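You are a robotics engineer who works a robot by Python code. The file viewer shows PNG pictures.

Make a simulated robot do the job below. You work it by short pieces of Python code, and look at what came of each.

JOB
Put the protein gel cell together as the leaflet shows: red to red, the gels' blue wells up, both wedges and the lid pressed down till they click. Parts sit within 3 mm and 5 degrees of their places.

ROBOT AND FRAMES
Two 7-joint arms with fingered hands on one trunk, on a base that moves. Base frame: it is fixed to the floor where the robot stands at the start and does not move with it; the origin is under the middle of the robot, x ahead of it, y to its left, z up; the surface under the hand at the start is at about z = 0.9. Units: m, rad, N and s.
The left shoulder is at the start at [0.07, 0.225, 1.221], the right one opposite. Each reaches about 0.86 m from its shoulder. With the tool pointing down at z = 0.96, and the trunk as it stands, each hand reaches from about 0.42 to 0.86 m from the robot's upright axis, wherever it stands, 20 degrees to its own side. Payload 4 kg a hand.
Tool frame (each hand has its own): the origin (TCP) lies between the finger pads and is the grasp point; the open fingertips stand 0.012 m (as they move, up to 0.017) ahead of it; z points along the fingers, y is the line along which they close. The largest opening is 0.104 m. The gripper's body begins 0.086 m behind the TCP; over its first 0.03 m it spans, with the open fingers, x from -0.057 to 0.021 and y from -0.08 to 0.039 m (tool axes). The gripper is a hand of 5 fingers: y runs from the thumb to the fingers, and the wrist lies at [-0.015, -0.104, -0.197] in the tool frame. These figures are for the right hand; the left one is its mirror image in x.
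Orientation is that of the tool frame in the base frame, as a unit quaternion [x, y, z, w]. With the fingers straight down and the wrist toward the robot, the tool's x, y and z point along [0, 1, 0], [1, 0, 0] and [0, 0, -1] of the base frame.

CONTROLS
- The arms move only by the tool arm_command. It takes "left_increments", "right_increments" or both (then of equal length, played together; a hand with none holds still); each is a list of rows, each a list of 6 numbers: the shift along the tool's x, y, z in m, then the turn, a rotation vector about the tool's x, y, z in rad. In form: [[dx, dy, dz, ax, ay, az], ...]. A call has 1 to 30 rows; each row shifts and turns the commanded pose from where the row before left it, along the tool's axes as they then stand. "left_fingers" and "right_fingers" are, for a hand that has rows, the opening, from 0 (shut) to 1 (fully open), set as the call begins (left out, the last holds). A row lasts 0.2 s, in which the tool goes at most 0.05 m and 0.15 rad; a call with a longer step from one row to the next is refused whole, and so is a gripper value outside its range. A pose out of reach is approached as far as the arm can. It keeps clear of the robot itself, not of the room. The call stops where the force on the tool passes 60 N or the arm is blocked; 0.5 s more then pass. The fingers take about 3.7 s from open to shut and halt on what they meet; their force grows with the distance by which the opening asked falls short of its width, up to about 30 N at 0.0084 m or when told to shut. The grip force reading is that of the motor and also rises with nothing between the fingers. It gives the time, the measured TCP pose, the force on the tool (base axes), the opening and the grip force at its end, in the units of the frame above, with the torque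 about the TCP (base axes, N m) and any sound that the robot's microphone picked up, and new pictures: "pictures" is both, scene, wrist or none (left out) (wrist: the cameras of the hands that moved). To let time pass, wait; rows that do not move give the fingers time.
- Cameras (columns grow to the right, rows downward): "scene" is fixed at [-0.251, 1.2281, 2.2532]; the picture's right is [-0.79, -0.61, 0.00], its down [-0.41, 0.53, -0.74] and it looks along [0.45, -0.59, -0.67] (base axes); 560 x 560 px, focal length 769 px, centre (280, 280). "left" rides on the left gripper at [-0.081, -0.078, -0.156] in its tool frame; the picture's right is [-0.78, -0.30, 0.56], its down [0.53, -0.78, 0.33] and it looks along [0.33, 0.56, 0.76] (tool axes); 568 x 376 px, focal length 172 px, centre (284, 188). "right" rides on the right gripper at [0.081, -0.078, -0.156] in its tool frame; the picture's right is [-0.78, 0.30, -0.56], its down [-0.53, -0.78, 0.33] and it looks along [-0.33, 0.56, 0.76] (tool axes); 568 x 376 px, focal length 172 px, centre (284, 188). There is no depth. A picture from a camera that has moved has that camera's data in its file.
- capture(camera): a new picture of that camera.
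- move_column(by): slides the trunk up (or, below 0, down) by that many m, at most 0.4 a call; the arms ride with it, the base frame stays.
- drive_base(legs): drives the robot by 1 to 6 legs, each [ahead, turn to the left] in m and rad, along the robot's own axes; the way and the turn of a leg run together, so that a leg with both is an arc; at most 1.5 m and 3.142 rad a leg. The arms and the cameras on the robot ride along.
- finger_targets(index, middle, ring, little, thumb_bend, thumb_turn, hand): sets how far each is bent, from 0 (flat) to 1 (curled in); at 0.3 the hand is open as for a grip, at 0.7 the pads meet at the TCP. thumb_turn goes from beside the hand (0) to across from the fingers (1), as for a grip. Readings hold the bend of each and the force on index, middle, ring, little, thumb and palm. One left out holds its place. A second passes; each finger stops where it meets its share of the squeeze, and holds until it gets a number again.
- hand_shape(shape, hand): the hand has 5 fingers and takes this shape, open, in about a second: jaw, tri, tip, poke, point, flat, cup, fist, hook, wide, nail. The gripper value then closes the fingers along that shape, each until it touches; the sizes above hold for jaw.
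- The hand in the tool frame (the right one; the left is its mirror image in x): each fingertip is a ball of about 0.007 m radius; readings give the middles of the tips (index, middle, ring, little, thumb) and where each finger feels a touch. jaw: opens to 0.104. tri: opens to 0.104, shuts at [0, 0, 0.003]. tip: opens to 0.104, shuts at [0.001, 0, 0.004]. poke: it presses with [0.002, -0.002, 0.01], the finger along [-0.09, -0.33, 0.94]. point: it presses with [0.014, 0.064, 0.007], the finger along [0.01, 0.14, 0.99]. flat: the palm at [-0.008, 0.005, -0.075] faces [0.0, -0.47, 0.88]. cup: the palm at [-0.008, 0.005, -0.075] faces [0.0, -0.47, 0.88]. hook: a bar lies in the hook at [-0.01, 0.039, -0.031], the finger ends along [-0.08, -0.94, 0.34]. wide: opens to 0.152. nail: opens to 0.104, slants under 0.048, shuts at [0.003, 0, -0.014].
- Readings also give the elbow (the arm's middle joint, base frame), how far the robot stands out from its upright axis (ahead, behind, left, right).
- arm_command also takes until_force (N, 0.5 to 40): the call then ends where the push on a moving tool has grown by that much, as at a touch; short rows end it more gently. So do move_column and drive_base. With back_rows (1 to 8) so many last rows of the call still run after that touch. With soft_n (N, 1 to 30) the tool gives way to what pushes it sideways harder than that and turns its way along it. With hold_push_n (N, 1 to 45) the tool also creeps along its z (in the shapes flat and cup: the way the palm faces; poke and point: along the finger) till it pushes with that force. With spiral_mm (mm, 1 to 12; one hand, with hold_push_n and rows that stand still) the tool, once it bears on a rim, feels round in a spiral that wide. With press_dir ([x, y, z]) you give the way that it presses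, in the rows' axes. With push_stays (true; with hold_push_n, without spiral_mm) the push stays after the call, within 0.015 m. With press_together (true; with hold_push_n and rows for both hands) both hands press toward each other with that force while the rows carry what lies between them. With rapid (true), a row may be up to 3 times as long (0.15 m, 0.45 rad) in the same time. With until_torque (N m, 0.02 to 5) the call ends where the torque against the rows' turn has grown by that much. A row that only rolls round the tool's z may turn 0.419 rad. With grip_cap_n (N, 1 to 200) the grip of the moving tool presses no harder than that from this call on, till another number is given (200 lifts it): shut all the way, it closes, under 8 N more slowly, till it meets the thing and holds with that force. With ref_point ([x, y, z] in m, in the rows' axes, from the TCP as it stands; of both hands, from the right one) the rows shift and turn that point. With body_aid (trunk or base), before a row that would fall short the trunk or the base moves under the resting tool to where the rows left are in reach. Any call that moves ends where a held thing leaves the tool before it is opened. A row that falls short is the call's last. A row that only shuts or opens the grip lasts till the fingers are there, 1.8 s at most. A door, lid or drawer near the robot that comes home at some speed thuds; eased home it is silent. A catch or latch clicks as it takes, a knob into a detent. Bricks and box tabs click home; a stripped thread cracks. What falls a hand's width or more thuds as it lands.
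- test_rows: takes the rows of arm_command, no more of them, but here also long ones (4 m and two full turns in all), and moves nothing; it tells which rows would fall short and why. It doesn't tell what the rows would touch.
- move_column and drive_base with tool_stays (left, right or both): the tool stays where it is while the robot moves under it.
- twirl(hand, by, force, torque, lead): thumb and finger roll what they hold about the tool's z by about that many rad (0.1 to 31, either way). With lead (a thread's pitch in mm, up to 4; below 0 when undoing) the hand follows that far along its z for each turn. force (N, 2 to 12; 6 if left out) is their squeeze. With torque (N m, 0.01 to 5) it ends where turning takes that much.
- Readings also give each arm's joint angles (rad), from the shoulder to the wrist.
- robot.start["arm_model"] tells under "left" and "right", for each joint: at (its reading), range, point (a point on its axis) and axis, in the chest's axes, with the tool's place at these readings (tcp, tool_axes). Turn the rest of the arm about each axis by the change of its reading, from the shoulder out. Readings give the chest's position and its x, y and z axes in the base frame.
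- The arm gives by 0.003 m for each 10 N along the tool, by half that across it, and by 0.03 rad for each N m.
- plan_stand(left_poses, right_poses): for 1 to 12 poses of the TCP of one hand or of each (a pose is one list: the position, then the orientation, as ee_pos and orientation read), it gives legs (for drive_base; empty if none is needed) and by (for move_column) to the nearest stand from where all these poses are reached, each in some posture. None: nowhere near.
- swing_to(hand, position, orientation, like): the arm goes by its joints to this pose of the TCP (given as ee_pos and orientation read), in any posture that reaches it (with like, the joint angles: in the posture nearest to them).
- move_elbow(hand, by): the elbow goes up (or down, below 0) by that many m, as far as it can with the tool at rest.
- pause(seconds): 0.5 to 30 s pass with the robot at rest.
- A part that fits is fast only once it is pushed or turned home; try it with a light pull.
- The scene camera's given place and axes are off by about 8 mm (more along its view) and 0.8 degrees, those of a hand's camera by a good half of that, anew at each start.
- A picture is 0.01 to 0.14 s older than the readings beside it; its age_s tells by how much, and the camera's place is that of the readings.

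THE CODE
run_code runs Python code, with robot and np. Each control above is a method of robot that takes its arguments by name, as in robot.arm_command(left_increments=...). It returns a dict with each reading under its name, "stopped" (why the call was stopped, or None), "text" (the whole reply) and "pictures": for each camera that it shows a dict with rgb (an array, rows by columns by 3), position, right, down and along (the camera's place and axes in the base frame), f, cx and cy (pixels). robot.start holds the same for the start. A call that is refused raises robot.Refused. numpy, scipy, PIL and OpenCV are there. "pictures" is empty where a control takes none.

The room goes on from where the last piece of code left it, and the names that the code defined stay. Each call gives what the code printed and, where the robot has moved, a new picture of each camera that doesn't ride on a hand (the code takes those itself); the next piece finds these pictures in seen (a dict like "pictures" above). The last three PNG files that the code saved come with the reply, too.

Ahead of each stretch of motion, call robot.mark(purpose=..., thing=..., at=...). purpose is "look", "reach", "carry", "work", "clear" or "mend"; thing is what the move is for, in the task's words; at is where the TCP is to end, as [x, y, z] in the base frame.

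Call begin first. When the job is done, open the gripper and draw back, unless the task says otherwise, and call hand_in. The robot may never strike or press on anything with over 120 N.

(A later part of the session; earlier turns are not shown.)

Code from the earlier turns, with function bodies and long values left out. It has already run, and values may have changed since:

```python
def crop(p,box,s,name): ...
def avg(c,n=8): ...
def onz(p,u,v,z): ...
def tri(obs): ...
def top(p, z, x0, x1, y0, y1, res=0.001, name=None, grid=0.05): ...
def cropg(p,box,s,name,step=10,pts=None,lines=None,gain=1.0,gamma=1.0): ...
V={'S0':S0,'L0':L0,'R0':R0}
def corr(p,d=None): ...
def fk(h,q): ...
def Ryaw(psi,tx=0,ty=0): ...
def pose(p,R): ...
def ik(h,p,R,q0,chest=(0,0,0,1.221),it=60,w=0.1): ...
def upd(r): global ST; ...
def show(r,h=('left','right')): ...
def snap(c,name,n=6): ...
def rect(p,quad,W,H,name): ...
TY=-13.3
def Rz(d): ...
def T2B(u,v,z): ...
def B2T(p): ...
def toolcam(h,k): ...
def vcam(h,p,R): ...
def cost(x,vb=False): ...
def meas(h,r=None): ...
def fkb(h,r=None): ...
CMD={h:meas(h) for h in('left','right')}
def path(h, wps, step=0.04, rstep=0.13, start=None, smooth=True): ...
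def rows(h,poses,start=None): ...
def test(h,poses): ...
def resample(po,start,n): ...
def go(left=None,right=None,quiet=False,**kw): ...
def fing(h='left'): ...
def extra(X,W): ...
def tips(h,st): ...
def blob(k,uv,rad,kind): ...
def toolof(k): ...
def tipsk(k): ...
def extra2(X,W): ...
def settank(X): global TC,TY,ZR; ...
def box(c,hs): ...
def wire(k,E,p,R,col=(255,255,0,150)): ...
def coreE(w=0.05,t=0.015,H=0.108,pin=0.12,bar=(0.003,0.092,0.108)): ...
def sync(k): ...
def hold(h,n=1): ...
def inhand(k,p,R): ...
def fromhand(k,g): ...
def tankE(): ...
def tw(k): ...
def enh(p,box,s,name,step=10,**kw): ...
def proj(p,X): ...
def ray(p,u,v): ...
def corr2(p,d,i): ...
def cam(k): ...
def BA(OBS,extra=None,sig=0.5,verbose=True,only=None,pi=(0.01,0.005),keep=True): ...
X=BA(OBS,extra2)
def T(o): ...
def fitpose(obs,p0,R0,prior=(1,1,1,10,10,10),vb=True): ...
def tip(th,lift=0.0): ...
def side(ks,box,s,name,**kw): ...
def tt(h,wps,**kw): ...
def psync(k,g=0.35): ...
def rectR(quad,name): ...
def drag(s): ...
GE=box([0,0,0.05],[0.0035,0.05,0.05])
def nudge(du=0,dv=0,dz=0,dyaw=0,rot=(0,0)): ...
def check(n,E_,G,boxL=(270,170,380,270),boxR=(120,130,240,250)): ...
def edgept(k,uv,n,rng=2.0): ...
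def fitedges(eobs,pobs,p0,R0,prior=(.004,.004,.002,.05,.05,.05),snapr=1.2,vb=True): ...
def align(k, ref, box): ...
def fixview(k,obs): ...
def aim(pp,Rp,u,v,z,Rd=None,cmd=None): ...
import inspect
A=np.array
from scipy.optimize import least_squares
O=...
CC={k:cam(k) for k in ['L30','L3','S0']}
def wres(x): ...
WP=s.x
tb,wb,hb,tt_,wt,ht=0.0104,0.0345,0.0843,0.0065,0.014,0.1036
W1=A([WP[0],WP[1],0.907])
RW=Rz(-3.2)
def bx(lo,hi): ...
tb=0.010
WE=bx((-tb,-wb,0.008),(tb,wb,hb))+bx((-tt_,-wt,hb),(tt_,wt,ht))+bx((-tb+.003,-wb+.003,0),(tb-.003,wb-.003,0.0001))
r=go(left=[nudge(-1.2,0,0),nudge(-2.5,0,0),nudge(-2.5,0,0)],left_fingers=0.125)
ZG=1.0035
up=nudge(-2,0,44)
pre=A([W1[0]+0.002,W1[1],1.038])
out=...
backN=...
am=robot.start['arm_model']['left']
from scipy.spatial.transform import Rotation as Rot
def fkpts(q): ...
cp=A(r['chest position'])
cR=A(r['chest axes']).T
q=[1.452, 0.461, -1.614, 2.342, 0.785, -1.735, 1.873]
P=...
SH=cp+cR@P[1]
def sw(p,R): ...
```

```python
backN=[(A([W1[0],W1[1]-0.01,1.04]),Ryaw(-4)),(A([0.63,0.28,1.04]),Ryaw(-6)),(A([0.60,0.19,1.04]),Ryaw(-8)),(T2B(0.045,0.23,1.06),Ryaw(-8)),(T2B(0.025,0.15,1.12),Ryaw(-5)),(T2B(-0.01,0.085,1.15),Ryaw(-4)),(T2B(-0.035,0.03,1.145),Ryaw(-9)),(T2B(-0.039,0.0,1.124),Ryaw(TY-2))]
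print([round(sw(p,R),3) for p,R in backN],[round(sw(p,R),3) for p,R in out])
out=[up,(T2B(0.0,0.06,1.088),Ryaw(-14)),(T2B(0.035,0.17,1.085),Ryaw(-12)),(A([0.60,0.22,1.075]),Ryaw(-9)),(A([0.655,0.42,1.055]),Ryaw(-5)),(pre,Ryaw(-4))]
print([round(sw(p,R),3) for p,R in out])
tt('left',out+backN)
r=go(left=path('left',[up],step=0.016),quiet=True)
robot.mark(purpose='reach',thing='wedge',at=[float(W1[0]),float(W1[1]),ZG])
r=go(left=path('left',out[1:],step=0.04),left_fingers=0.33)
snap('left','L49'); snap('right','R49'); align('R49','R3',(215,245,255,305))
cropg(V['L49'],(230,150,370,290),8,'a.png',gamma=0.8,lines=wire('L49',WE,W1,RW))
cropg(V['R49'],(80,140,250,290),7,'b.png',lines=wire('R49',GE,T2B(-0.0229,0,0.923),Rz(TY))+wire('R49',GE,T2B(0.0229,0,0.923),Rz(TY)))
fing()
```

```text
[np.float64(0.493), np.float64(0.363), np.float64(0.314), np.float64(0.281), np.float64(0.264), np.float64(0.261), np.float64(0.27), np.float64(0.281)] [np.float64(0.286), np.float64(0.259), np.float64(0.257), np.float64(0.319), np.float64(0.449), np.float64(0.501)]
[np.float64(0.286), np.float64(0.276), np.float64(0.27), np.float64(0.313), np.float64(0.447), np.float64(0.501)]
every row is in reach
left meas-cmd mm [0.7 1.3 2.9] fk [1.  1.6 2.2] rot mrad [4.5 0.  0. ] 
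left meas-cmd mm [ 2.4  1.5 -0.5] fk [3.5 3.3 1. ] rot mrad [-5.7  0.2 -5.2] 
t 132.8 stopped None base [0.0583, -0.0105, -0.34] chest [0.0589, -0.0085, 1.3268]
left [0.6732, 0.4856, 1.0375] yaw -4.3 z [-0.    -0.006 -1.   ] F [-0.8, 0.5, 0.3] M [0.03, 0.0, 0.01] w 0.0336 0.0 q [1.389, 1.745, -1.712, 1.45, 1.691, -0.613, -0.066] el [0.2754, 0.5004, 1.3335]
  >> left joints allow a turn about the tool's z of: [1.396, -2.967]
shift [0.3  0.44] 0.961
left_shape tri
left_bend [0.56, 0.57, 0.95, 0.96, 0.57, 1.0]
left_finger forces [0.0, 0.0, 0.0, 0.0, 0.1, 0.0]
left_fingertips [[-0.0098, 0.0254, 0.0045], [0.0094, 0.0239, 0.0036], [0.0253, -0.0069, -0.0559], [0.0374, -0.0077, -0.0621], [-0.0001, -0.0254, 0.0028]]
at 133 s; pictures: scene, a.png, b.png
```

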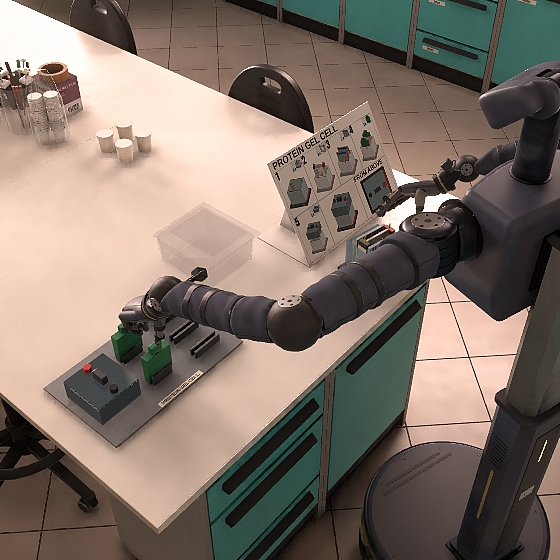

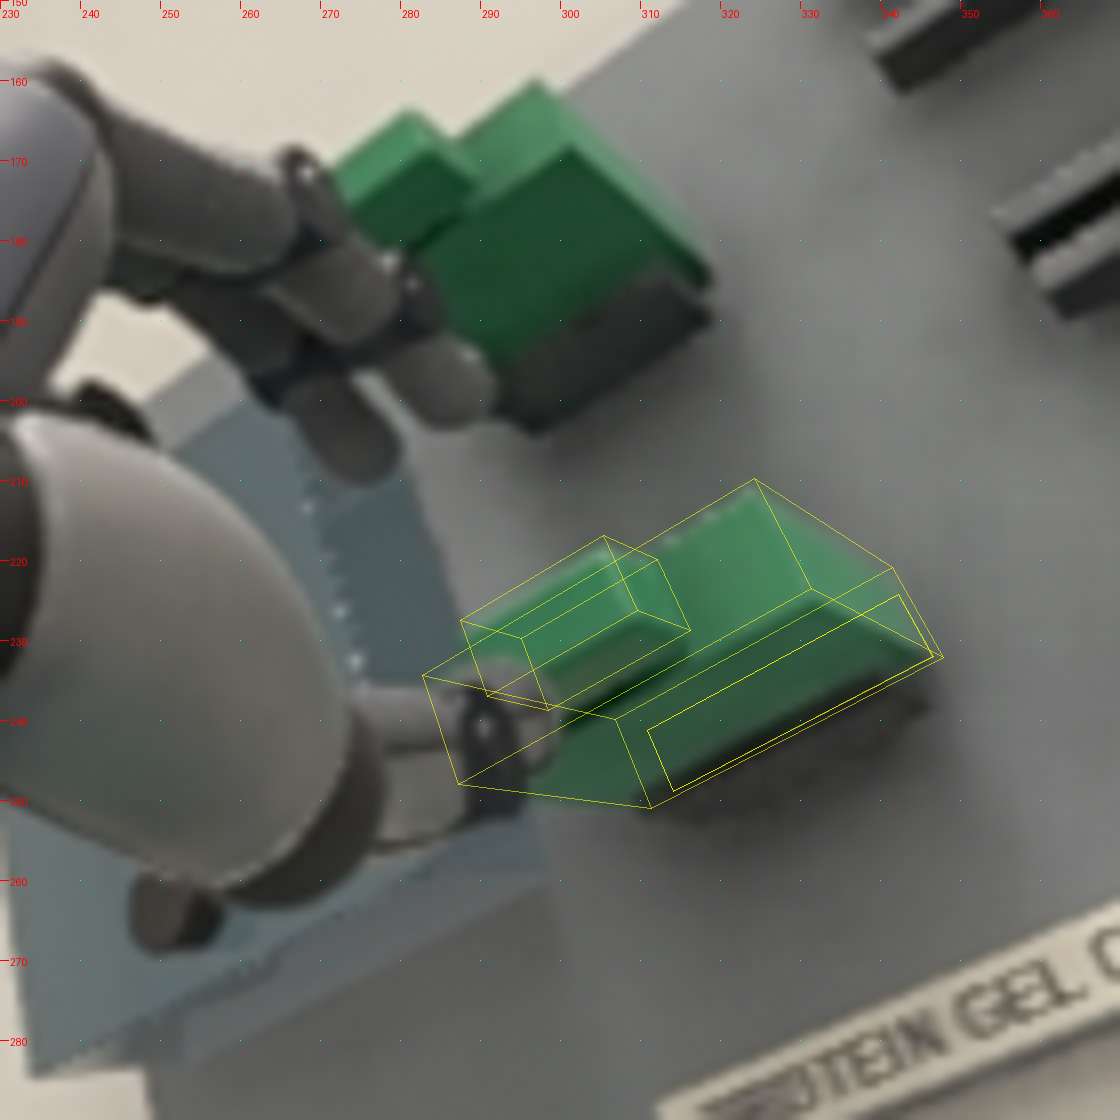

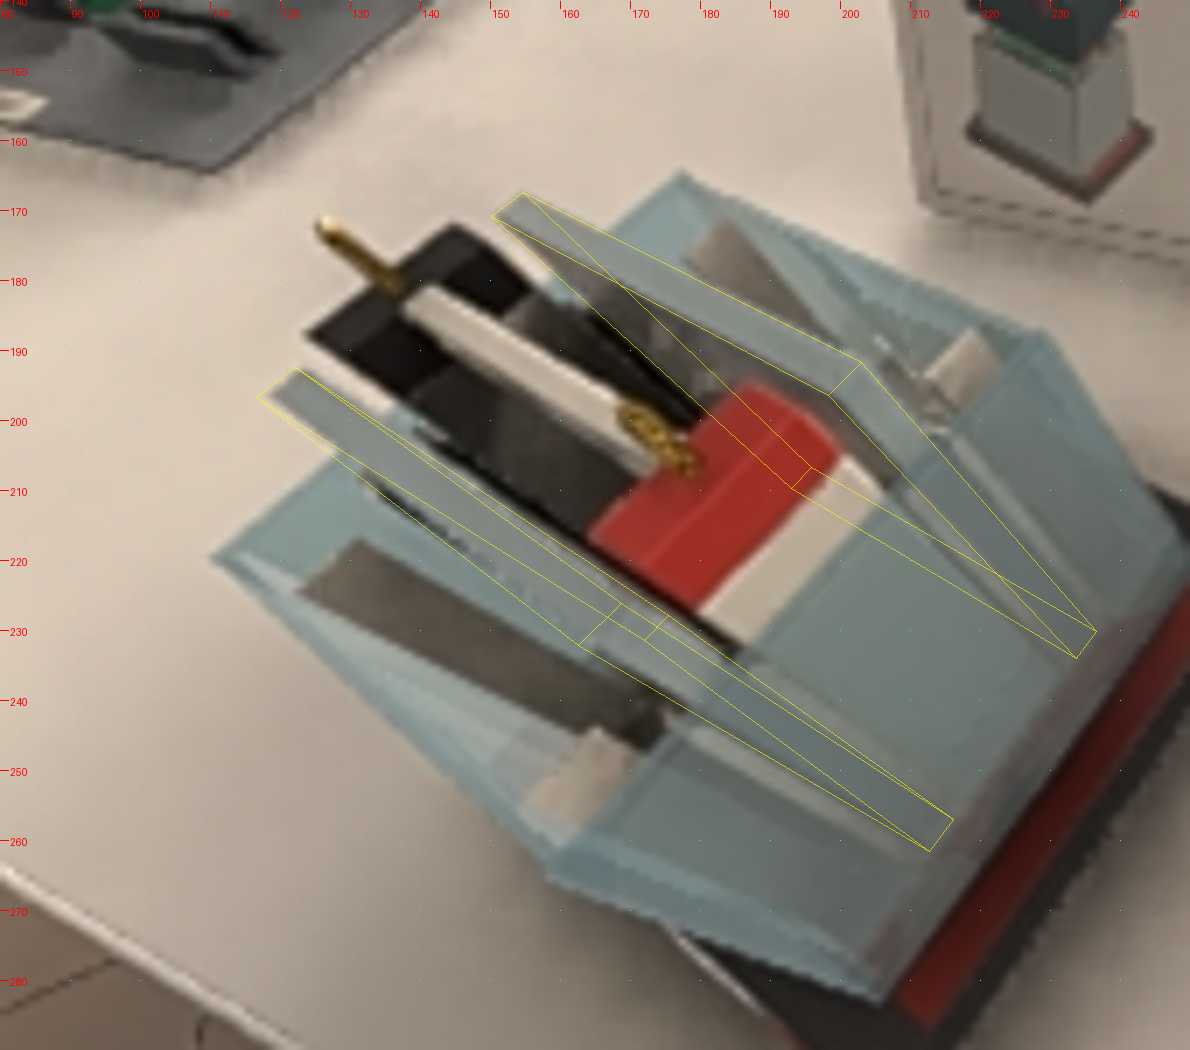

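```python
O+=[(0,'L49','t',1,-1,(305.8,218)),(0,'L49','t',-1,-1,(309.5,227)),(0,'L49','b',1,-1,(324,210.7)),(0,'L49','b',-1,-1,(331,225)),
(1,'L49','t',1,-1,(281.3,163.3)),(1,'L49','t',-1,-1,(283.7,169)),(1,'L49','b',1,-1,(296.8,159.5)),(1,'L49','b',-1,-1,(301.3,168))]
CC['L49']=cam('L49')
s=least_squares(wres,WP); print(np.round(s.x,4),np.round(s.fun[-16:],1)); WP=s.x
for uv,z in [((305.8,218),1.0103),((309.5,227),1.0103),((324,210.7),0.991),((331,225),0.991)]: print(onz(cam('L49'),*uv,z))
print(toolof('L49')[0],CMD['left'][0])
```

```text
[ 0.6688  0.4845  0.7677  0.4802  0.0103  0.0343  0.9909  0.0064  0.0141
  1.0102 -3.922 ] [-0.2 -0.7  0.1 -0.3  0.1 -0.5  0.4 -0.5 -0.6 -0.7 -0.5 -0.5 -0.3 -0.5
 -0.3  0.1]
[0.67322366 0.47018706 1.0103    ]
[0.66111505 0.47115606 1.0103    ]
[0.67621197 0.45007603 0.991     ]
[0.65585666 0.45173195 0.991     ]
[0.6754923  0.48517555 1.03679632] [0.67083334 0.48414012 1.038     ]
at 133 s; pictures: none, as the robot has not moved
```

```python
W1=A([0.668,0.4847,0.907]); W2=A([0.7672,0.4803,0.907])
r=go(left=path('left',[(A([0.6672,0.4845,1.02]),Ryaw(-4.5)),(A([0.6672,0.4845,1.0025]),Ryaw(-4.5))],step=0.012))
snap('left','L50')
cropg(V['L50'],(250,170,350,270),10,'a.png',gamma=0.8,lines=wire('L50',WE,W1,RW))
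print(toolof('L50')[0]); fing()
```

```text
left meas-cmd mm [2.3 0.1 0.1] fk [2.2 0.8 1.4] rot mrad [-2.7  2.9 -2.1] 
t 133.9 stopped None base [0.0583, -0.0105, -0.34] chest [0.0588, -0.0088, 1.3268]
left [0.6695, 0.4846, 1.0026] yaw -4.62 z [-0.003 -0.003 -1.   ] F [-0.2, -0.2, 0.2] M [0.02, 0.01, -0.02] w 0.0336 0.0 q [1.344, 1.717, -1.787, 1.433, 1.738, -0.497, -0.096] el [0.2845, 0.499, 1.3284]
  >> left joints allow a turn about the tool's z of: [0.0, 0.0]
[0.66953294 0.48441201 1.00285528]
left_shape tri
left_bend [0.56, 0.57, 0.95, 0.96, 0.57, 1.0]
left_finger forces [0.0, 0.0, 0.0, 0.1, 0.0, 0.1]
left_fingertips [[-0.0098, 0.0254, 0.0045], [0.0094, 0.0239, 0.0036], [0.0253, -0.0069, -0.0559], [0.0374, -0.0077, -0.0621], [-0.0001, -0.0254, 0.0028]]
at 134 s; pictures: scene, a.png
```

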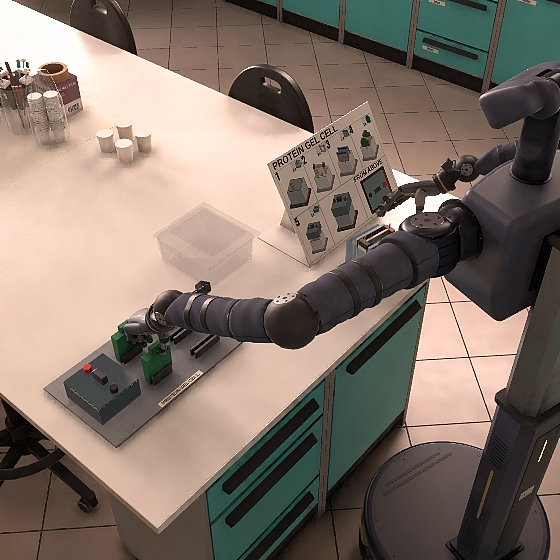

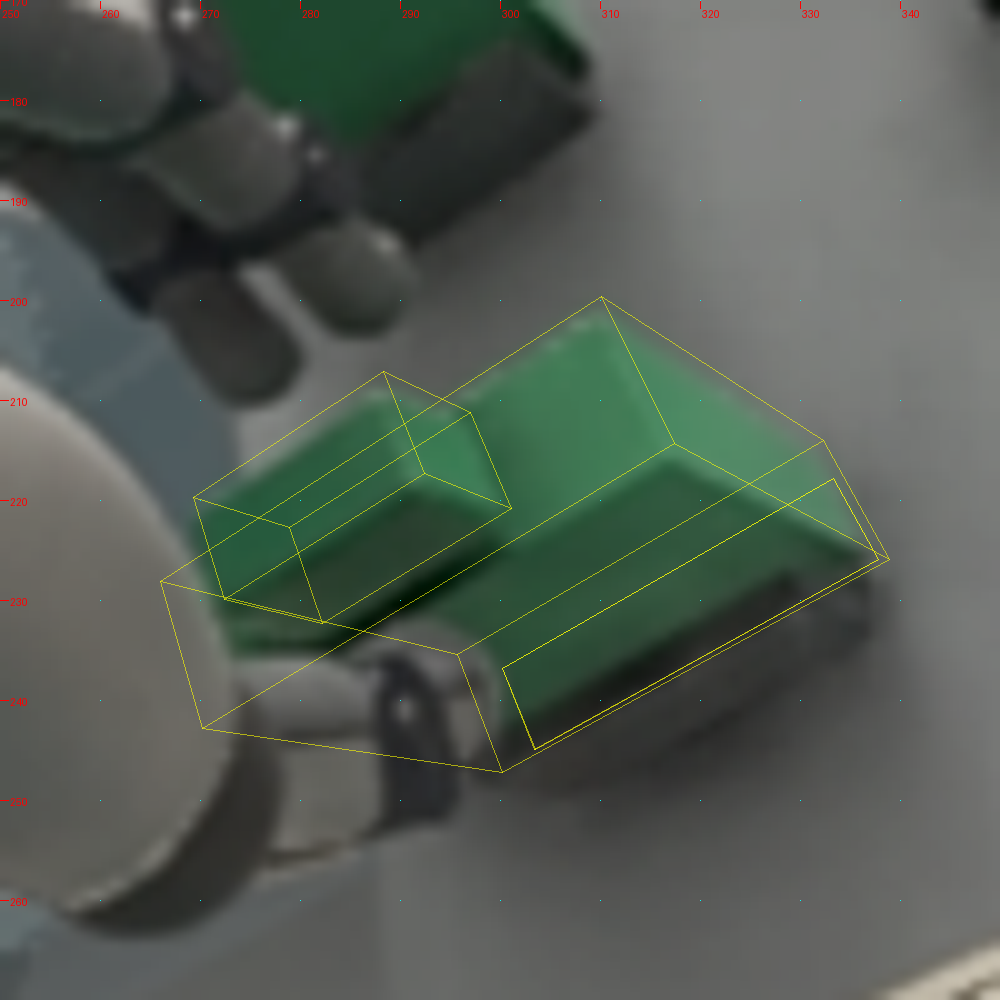

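```python
pobs=[('L50',A([tt_,-wt,ht]),(288,208.7)),('L50',A([-tt_,-wt,ht]),(291.7,218.7)),('L50',A([tb,-wb,hb]),(309.3,200.8)),('L50',A([-tb,-wb,hb]),(316.8,215.6))]
pp,Rp=fitedges([],pobs,W1,RW,prior=(0.004,0.004,0.001,0.005,0.005,0.02))[:2]
g=inhand('L50',pp,Rp); print(g[0], g[0]+g[1]@A([0,0,ht]))
```

```text
tank frame [47.7, 635.3, 906.9] rot [-1.000e-02 -2.000e-02  1.081e+01] sd [0.8 0.6 0.9] [0.28 0.28 0.86] res [-0.2, -0.2, 0.1, 0.0, 0.1, 0.0, 0.0, 0.0]
[ 0.00166761 -0.00226642  0.09598968] [ 0.00148156 -0.00254677 -0.00760978]
at 134 s; pictures: none, as the robot has not moved
```

```python
r=go(left=hold('left',1),left_fingers=0,grip_cap_n=14); fing()
robot.mark(purpose='carry',thing='wedge',at=list(map(float,T2B(0.039,0,1.034))))
p,R=CMD['left']
r=go(left=path('left',[(p+A([0,0,0.034]),R)],step=0.009))
snap('left','L51')
p0,R0=fromhand('L51',g)
cropg(V['L51'],(250,170,350,270),10,'a.png',gamma=0.8,lines=wire('L51',WE,p0,R0))
fing()
```

```text
left meas-cmd mm [2.2 0.1 0.5] fk [ 3.4 -0.8  0.9] rot mrad [-2.8  0.1 -2.1] 
t 135.8 stopped None base [0.0583, -0.0105, -0.34] chest [0.0599, -0.0103, 1.3264]
left [0.6694, 0.4846, 1.003] yaw -4.62 z [-0.    -0.003 -1.   ] F [0.6, -0.3, 1.3] M [-0.04, -0.02, 0.05] w 0.0063 14.3 q [1.344, 1.717, -1.789, 1.433, 1.74, -0.494, -0.096] el [0.2845, 0.499, 1.3284]
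  >> left joints allow a turn about the tool's z of: [0.0, 0.0]
left_shape tri
left_bend [0.67, 0.68, 0.98, 0.99, 0.65, 1.0]
left_finger forces [9.0, 6.2, 0.0, 0.0, 14.2, 0.1]
left_fingertips [[-0.0099, 0.0089, 0.0055], [0.0091, 0.0096, 0.0037], [0.0254, -0.0071, -0.0603], [0.036, -0.0078, -0.0661], [-0.0008, -0.0148, 0.0029]]
left_touch [[-0.0098, 0.0034, 0.0056], [0.0064, 0.0061, 0.0093], None, None, [-0.0006, -0.0107, 0.0029]]
left meas-cmd mm [ 1.  -0.6  0.3] fk [ 0.7 -2.8  0.4] rot mrad [-4.2  1.6 -2.1] 
t 137.2 stopped None base [0.0582, -0.0105, -0.34] chest [0.0591, -0.0124, 1.3239]
left [0.6682, 0.4839, 1.0368] yaw -4.62 z [-0.002 -0.004 -1.   ] F [-0.2, 0.5, -0.9] M [0.01, -0.02, -0.02] w 0.0065 14.0 q [1.395, 1.765, -1.717, 1.48, 1.676, -0.613, -0.059] el [0.2726, 0.5014, 1.3295]
  >> left joints allow a turn about the tool's z of: [1.396, -2.967]
left_shape tri
left_bend [0.68, 0.68, 1.0, 1.0, 0.64, 1.0]
left_finger forces [7.9, 6.5, 0.1, 0.0, 14.4, 0.1]
left_fingertips [[-0.0091, 0.0082, 0.0051], [0.0099, 0.0091, 0.004], [0.0256, -0.0053, -0.0661], [0.037, -0.005, -0.0695], [0.0013, -0.0147, 0.0034]]
left_touch [[-0.0086, 0.0034, 0.0038], [0.0076, 0.006, 0.0076], None, None, [0.0002, -0.0104, 0.0024]]
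at 137 s; pictures: scene, a.png
```

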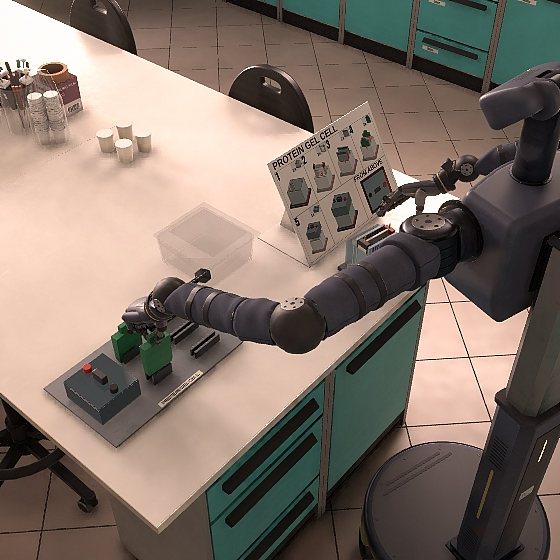

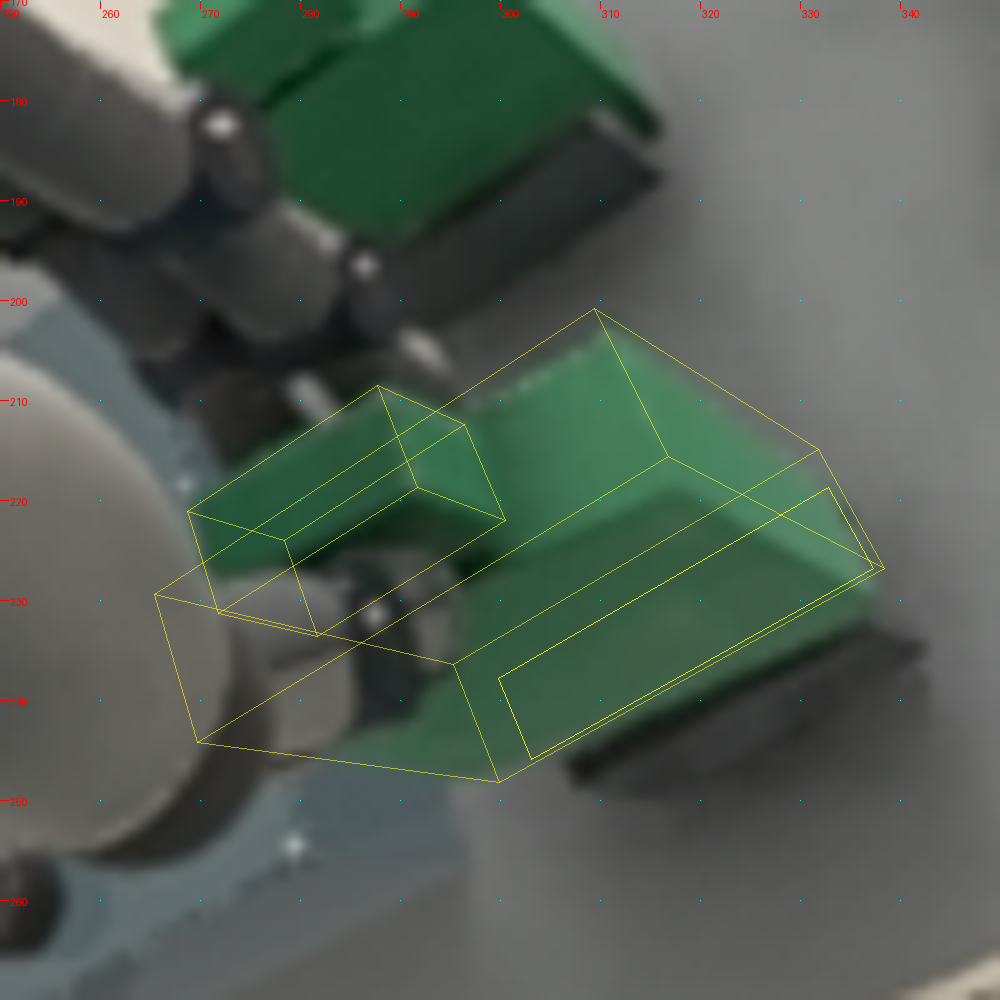

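```python
pobs=[('L51',A([-tt_,-wt,ht]),(291.3,220)),('L51',A([tb,-wb,hb]),(311,202.7)),('L51',A([-tb,-wb,hb]),(317.5,218.5))]
eobs=[('L51',A([-tb,-wb,hb]),A([-tb,-wb,0]),[(330,225.7)]),('L51',A([-tb,wb,hb]),A([-tb,wb,0]),[(284,245.7),(294,247.5)]),('L51',A([-tb,wb,hb]),A([-tb,-wb,hb]),[(302,226)])]
pp,Rp=fitedges(eobs,pobs,p0,R0,prior=(0.004,0.004,0.001,0.05,0.05,0.1))[:2]
GW=inhand('L51',pp,Rp); print(GW)
def toolfor(G_,p,R):
    Rt=R@G_[1].T
    return p-Rt@G_[0],Rt
pt,Rt=toolfor(GW,T2B(0.039,0,1.029),Rz(TY)); print(B2T(pt),Rt)
wp=[(A([0.668,0.45,1.044]),Ryaw(-4.5)),(A([0.66,0.29,1.044]),Ryaw(-6)),(A([0.635,0.18,1.046]),Ryaw(-8)),(T2B(0.08,0.23,1.062),Ryaw(-9)),(T2B(0.057,0.16,1.11),Ryaw(-10)),(T2B(0.047,0.105,1.127),Ryaw(-10.5)),(pt+Rz(TY)@A([0.001,0.02,0.001]),Rt),(pt,Rt)]
print([round(sw(p,R),3) for p,R in wp]); tt('left',wp)
P=path('left',wp,step=0.023,rstep=0.08); print(len(P))
```

```text
tank frame [43.8, 633.8, 940.6] rot [-0.13  1.13  7.2 ] sd [1.6 1.7 1. ] [1.04 1.05 0.66] res [0.2, 0.2, -0.3, 0.5, 0.3, 0.3, -0.0, 0.3, -0.1, 0.1]
(array([ 0.00175582, -0.00523893,  0.09572612]), array([[-0.03467747,  0.99939721, -0.00164143],
       [ 0.99923316,  0.03470157,  0.01813518],
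       [ 0.01818121, -0.00101129, -0.9998342 ]]))
[ 0.04255539 -0.00147615  1.12480814] [[ 0.20439144  0.97873428  0.01741692]
 [ 0.97888786 -0.20432897 -0.0053132 ]
 [-0.00164143  0.01813518 -0.9998342 ]]
[np.float64(0.477), np.float64(0.393), np.float64(0.345), np.float64(0.315), np.float64(0.291), np.float64(0.296), np.float64(0.331), np.float64(0.343)]
every row is in reach
29
at 137 s; pictures: scene
```

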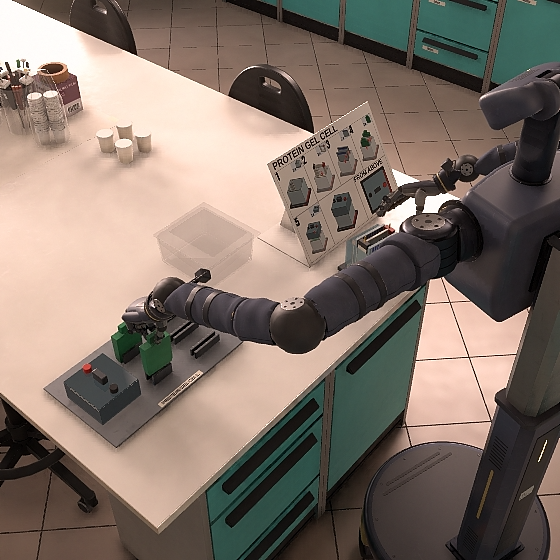

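```python
Rt=Ryaw(-11.8); pt=T2B(0.043,0,1.125)
wp[-2:]=[(pt+Rz(TY)@A([0.001,0.02,0.001]),Rt),(pt,Rt)]
r=go(left=path('left',wp,step=0.023,rstep=0.08))
snap('left','L52'); snap('right','R52'); align('R52','R3',(215,245,255,305))
p0,R0=fromhand('L52',GW); print(B2T(p0))
cropg(V['L52'],(260,180,380,300),9,'a.png',gamma=0.8,lines=wire('L52',WE,p0,R0)+tw('L52'))
cropg(V['R52'],(80,60,250,230),7,'b.png',lines=wire('R52',WE,p0,R0)+tw('R52'))
fing()
```

```text
left meas-cmd mm [1.3 1.2 0. ] fk [ 1.4  2.6 -1.8] rot mrad [-1.3  1.6  1.8] 
t 143.5 stopped None base [0.0583, -0.0105, -0.34] chest [0.0592, -0.0091, 1.3301]
left [0.5126, -0.1286, 1.125] yaw -11.7 z [-0.002 -0.001 -1.   ] F [-0.6, -0.1, -0.9] M [-0.02, 0.02, -0.01] w 0.0064 14.2 q [1.527, 0.456, -1.559, 2.133, 0.904, -1.73, 1.759] el [0.5275, 0.1977, 1.3162]
  >> left joints allow a turn about the tool's z of: [4.363, -1.396]
shift [-0.03  0.79] 0.996
[0.03799497 0.00294575 1.02854187]
left_shape tri
left_bend [0.68, 0.68, 1.0, 1.0, 0.64, 1.0]
left_finger forces [8.5, 5.3, 0.0, 0.0, 14.0, 0.1]
left_fingertips [[-0.0092, 0.0079, 0.0043], [0.0099, 0.0091, 0.004], [0.0254, -0.0036, -0.065], [0.037, -0.005, -0.0695], [-0.0004, -0.0147, 0.0033]]
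left_touch [[-0.0089, 0.0029, 0.0042], [0.0069, 0.0052, 0.0085], None, None, [-0.0002, -0.0094, 0.0034]]
at 144 s; pictures: scene, a.png, b.png
```

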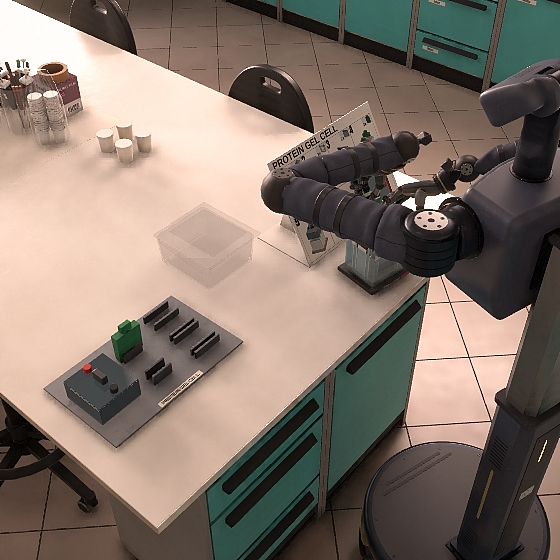

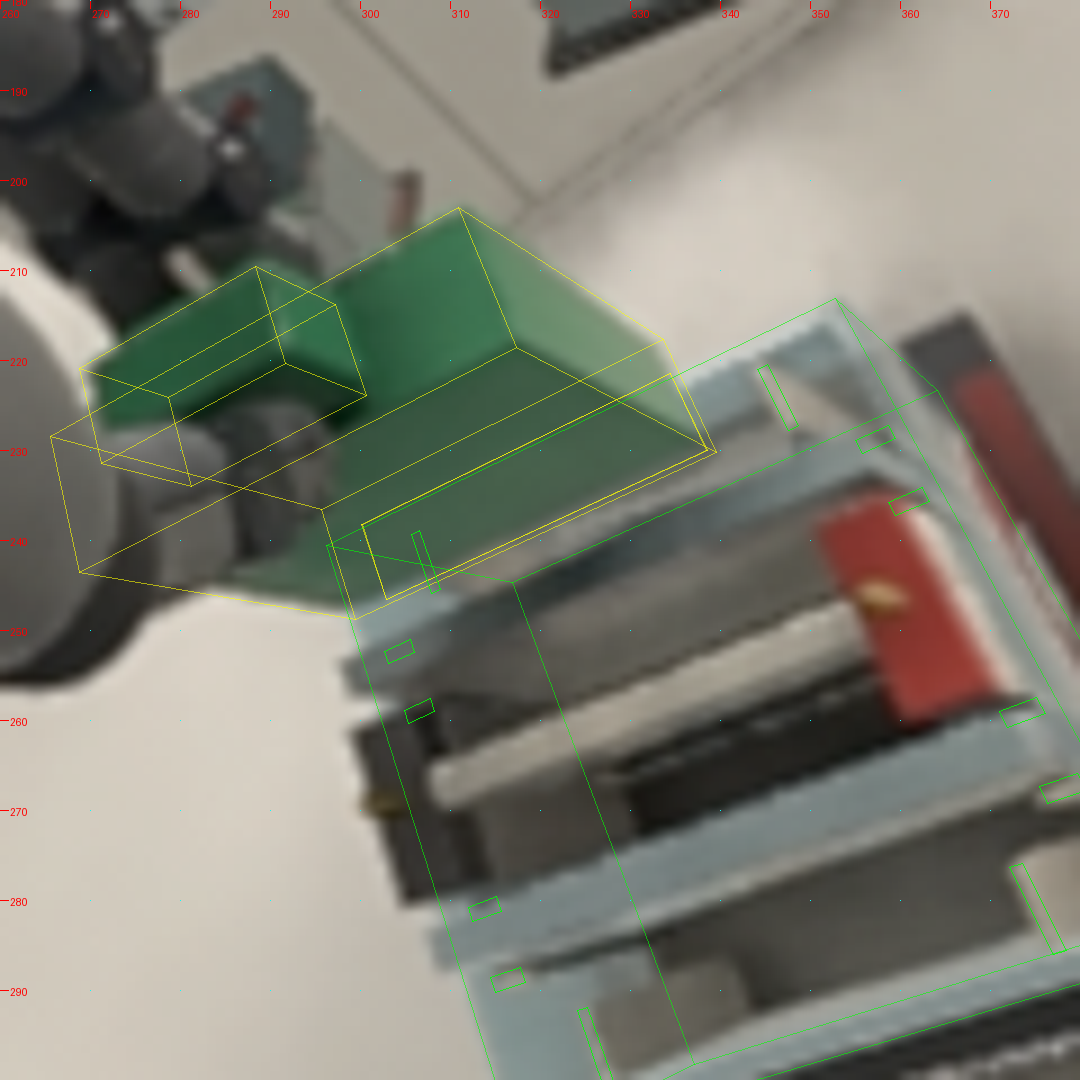

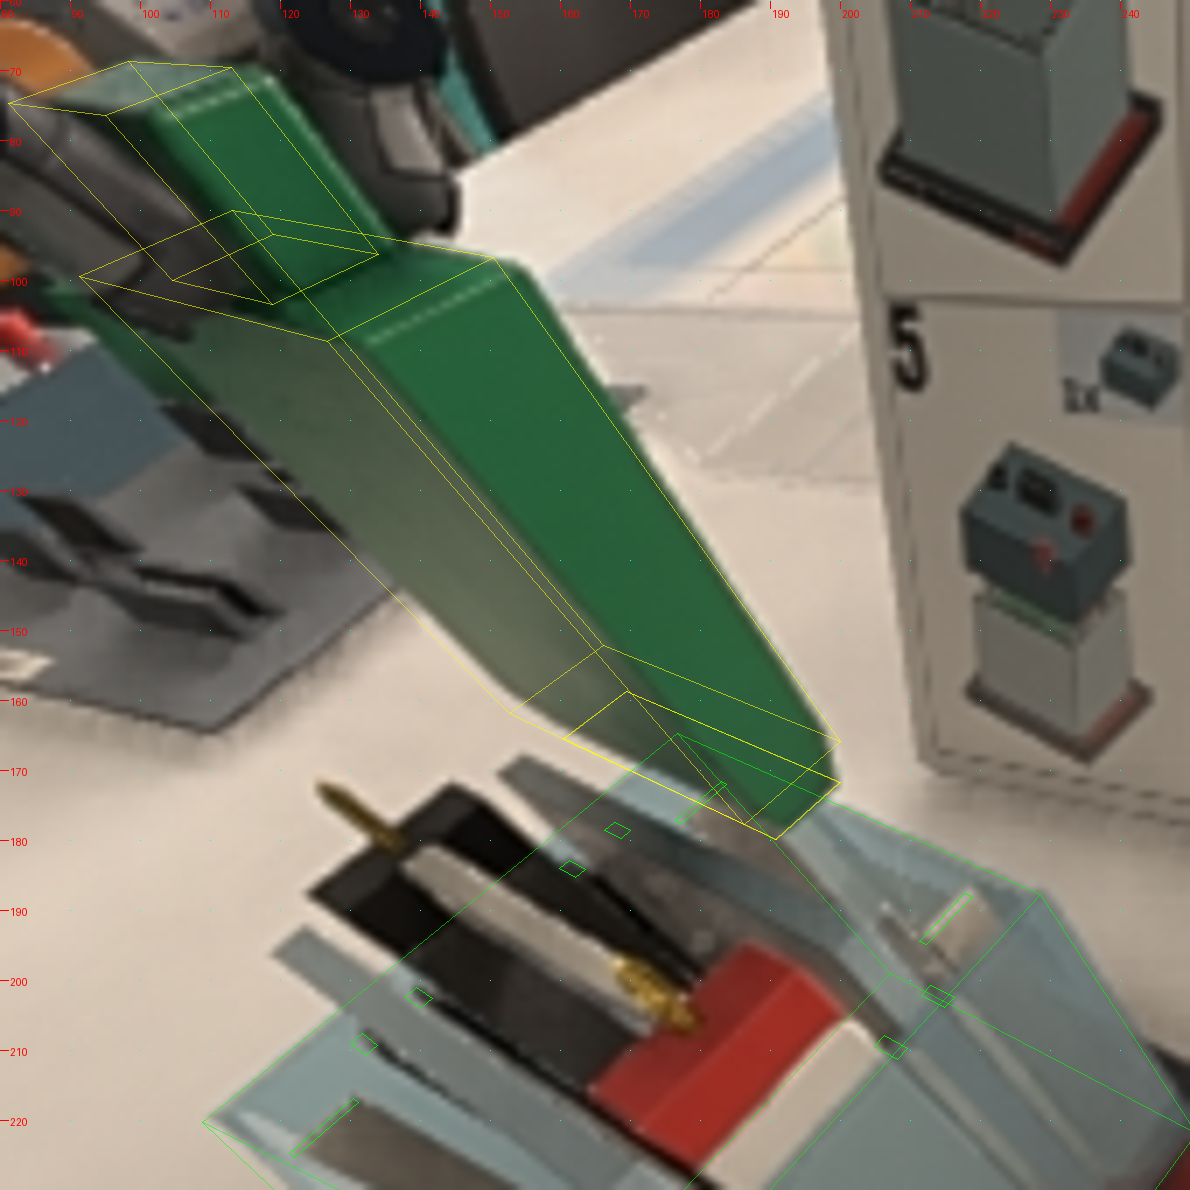

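```python
cropg(V['L52'],(290,200,410,330),9,'a.png',gamma=0.8)
cropg(V['R52'],(80,60,210,190),9,'b.png',gamma=0.8)
```

```text
at 144 s; pictures: a.png, b.png
```

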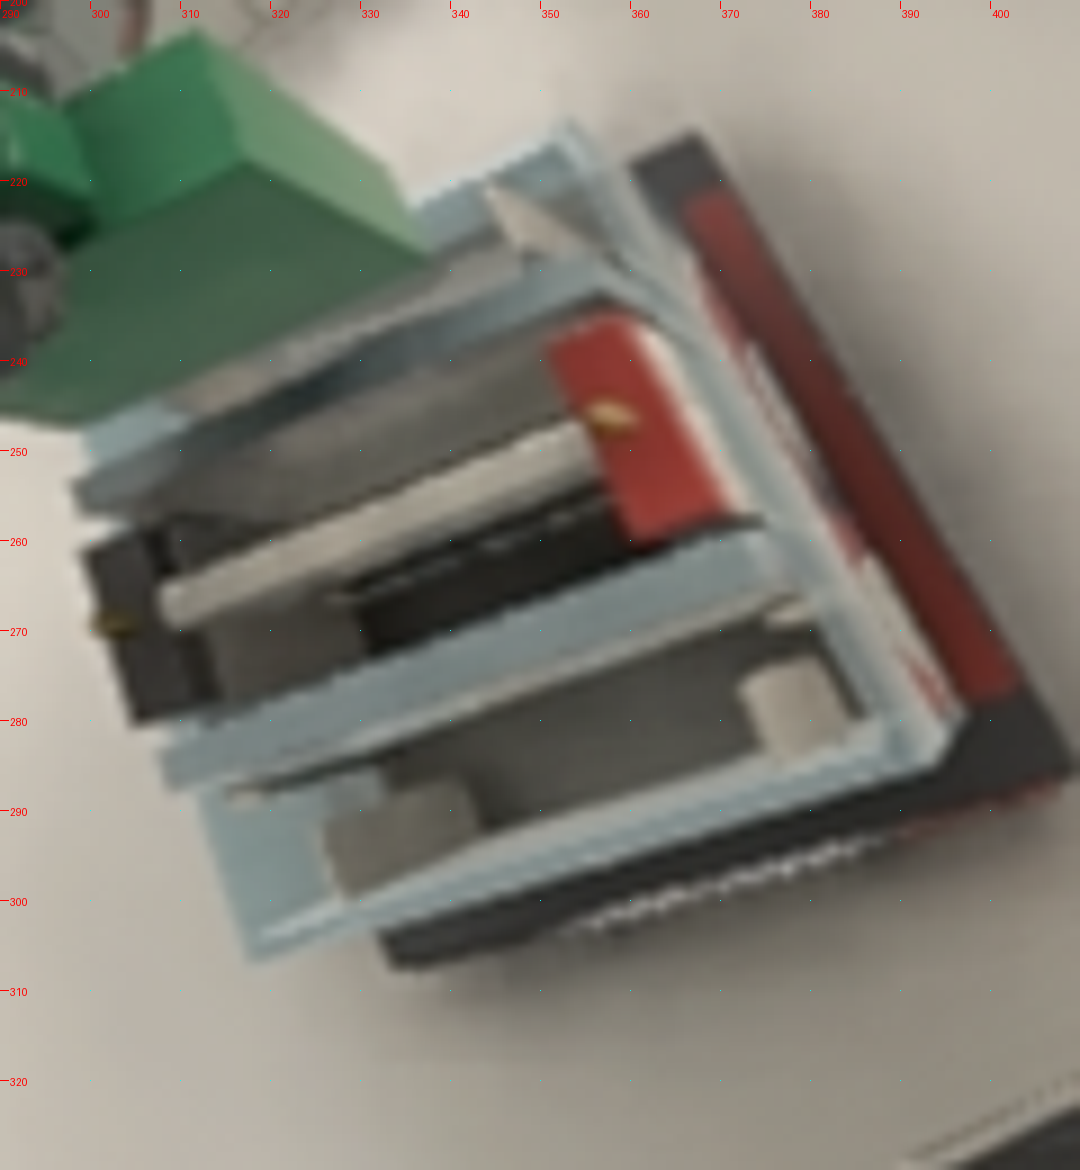

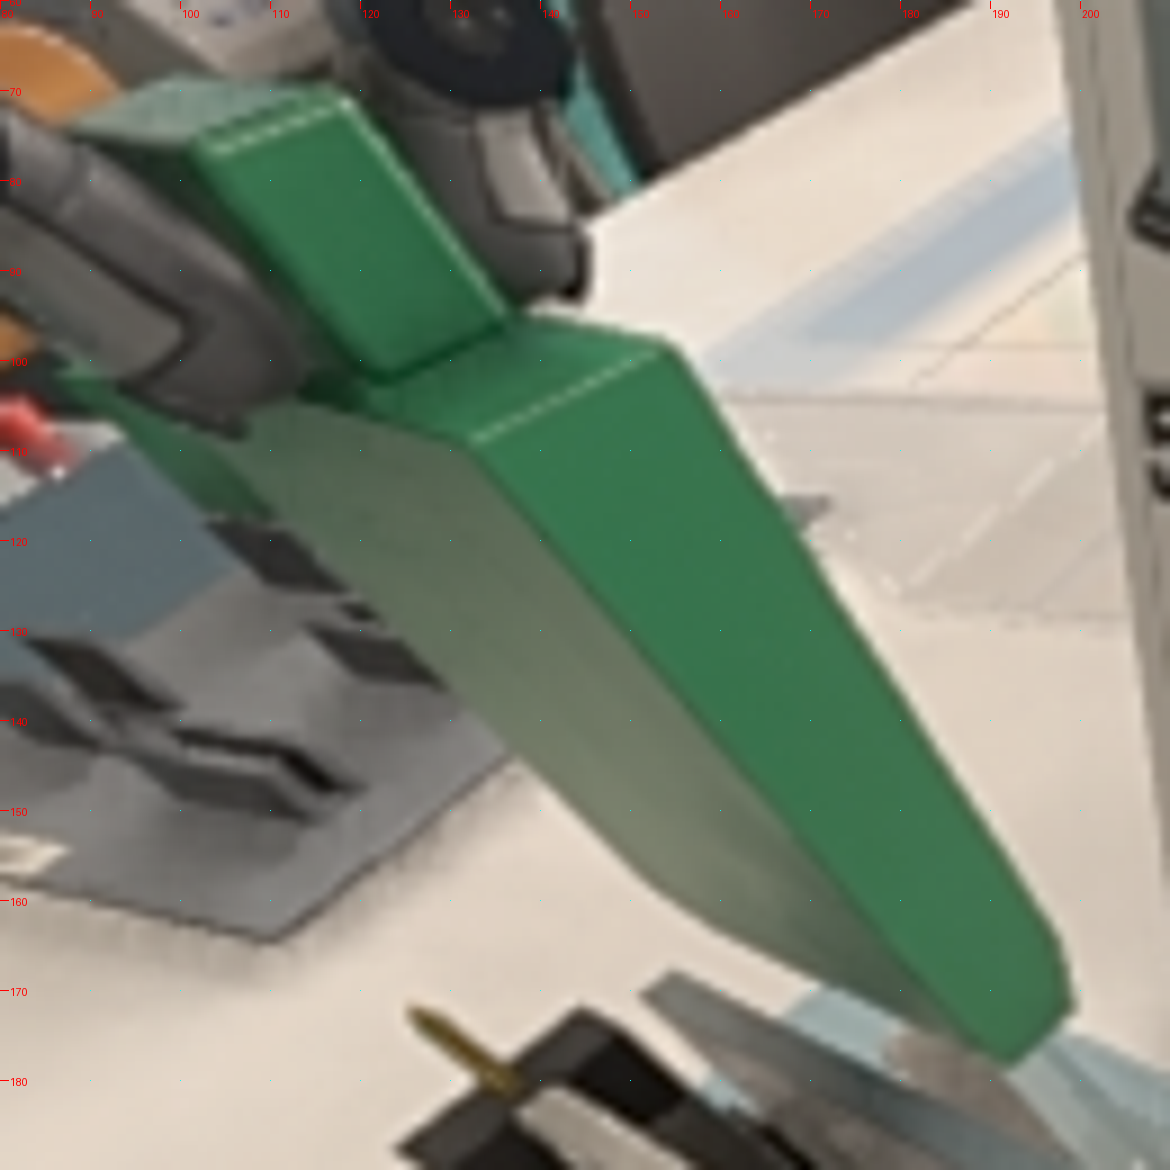

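```python
fixview('L52',[(X['rimFR'],(353.3,213)),(X['rimNL'],(317.5,307.3)),(X['baseFR'],(367.3,213.8)),(X['rimNR'],(391.5,283))])
pobs=[('L52',A([-tt_,-wt,ht]),(291.3,220)),('L52',A([tb,-wb,hb]),(311.5,202.7)),('L52',A([-tb,-wb,hb]),(317.5,218)),
('R52',A([-tb,-wb,hb]),(131.8,109.3)),('R52',A([tb,-wb,hb]),(155,98)),('R52',A([-tt_,-wt,ht]),(101,77.2)),('R52',A([tt_,-wt,ht]),(118.7,69.7))]
eobs=[('L52',A([-tb,-wb,hb]),A([-tb,-wb,0]),[(330,225)]),('L52',A([tb,-wb,hb]),A([tb,-wb,0]),[(330,216)]),('L52',A([-tb,wb,hb]),A([-tb,wb,0]),[(284,245.5),(294,247.3)]),('L52',A([-tb,wb,hb]),A([-tb,-wb,hb]),[(302,225.7)]),
('R52',A([tb,-wb,hb]),A([tb,-wb,0]),[(170,120.5),(190,152)]),('R52',A([-tb,-wb,hb]),A([-tb,-wb,0]),[(150,130.5),(175,160)]),('R52',A([-tb,wb,hb]),A([-tb,wb,0]),[(122,129),(137,144),(150,156.3)])]
pp,Rp=fitedges(eobs,pobs,p0,R0)[:2]
GW=inhand('L52',pp,Rp); print(GW[0])
cropg(V['L52'],(280,195,400,315),9,'a.png',gamma=0.8,lines=wire('L52',WE,pp,Rp)+tw('L52')+wire('L52',GE,T2B(0.023,0,0.923),Rz(TY),(0,255,255,120))+wire('L52',GE,T2B(-0.023,0,0.923),Rz(TY),(0,255,255,120)))
cropg(V['R52'],(80,60,250,230),7,'b.png',lines=wire('R52',WE,pp,Rp)+tw('R52'))
for uv in [(350,295.3),(370,286.5),(351.3,215.3),(340,221.3)]: print(B2T(onz(cam('L52'),*uv,ZR)))
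```

```text
L52 [-0.0001  0.0009 -0.0009 -0.0006  0.0003  0.0005] [-0.7 -0.5 -0.1 -0.7 -0.2  0.4  0.7  1.1]
tank frame [40.1, 7.1, 1027.7] rot [2.36 1.09 0.38] sd [0.6 0.6 0.4] [0.47 0.46 0.32] res [-0.3, 0.1, 1.1, 0.5, 2.1, 0.2, 1.2, -0.2, -1.8, 0.1, -0.3, -0.6, 0.5, -2.0, -0.9, -1.1, -0.6, -1.3, 0.0, 0.7, -0.3, 0.2, -0.4, 0.3, -0.7, 0.9]
[ 0.0058085  -0.0029761   0.09661225]
[-0.0502137   0.00174192  1.00339432]
[-0.04740554 -0.02856976  1.00339432]
[ 0.04870249 -0.05128228  1.00339432]
[ 0.04790081 -0.03098579  1.00339432]
at 144 s; pictures: a.png, b.png
```

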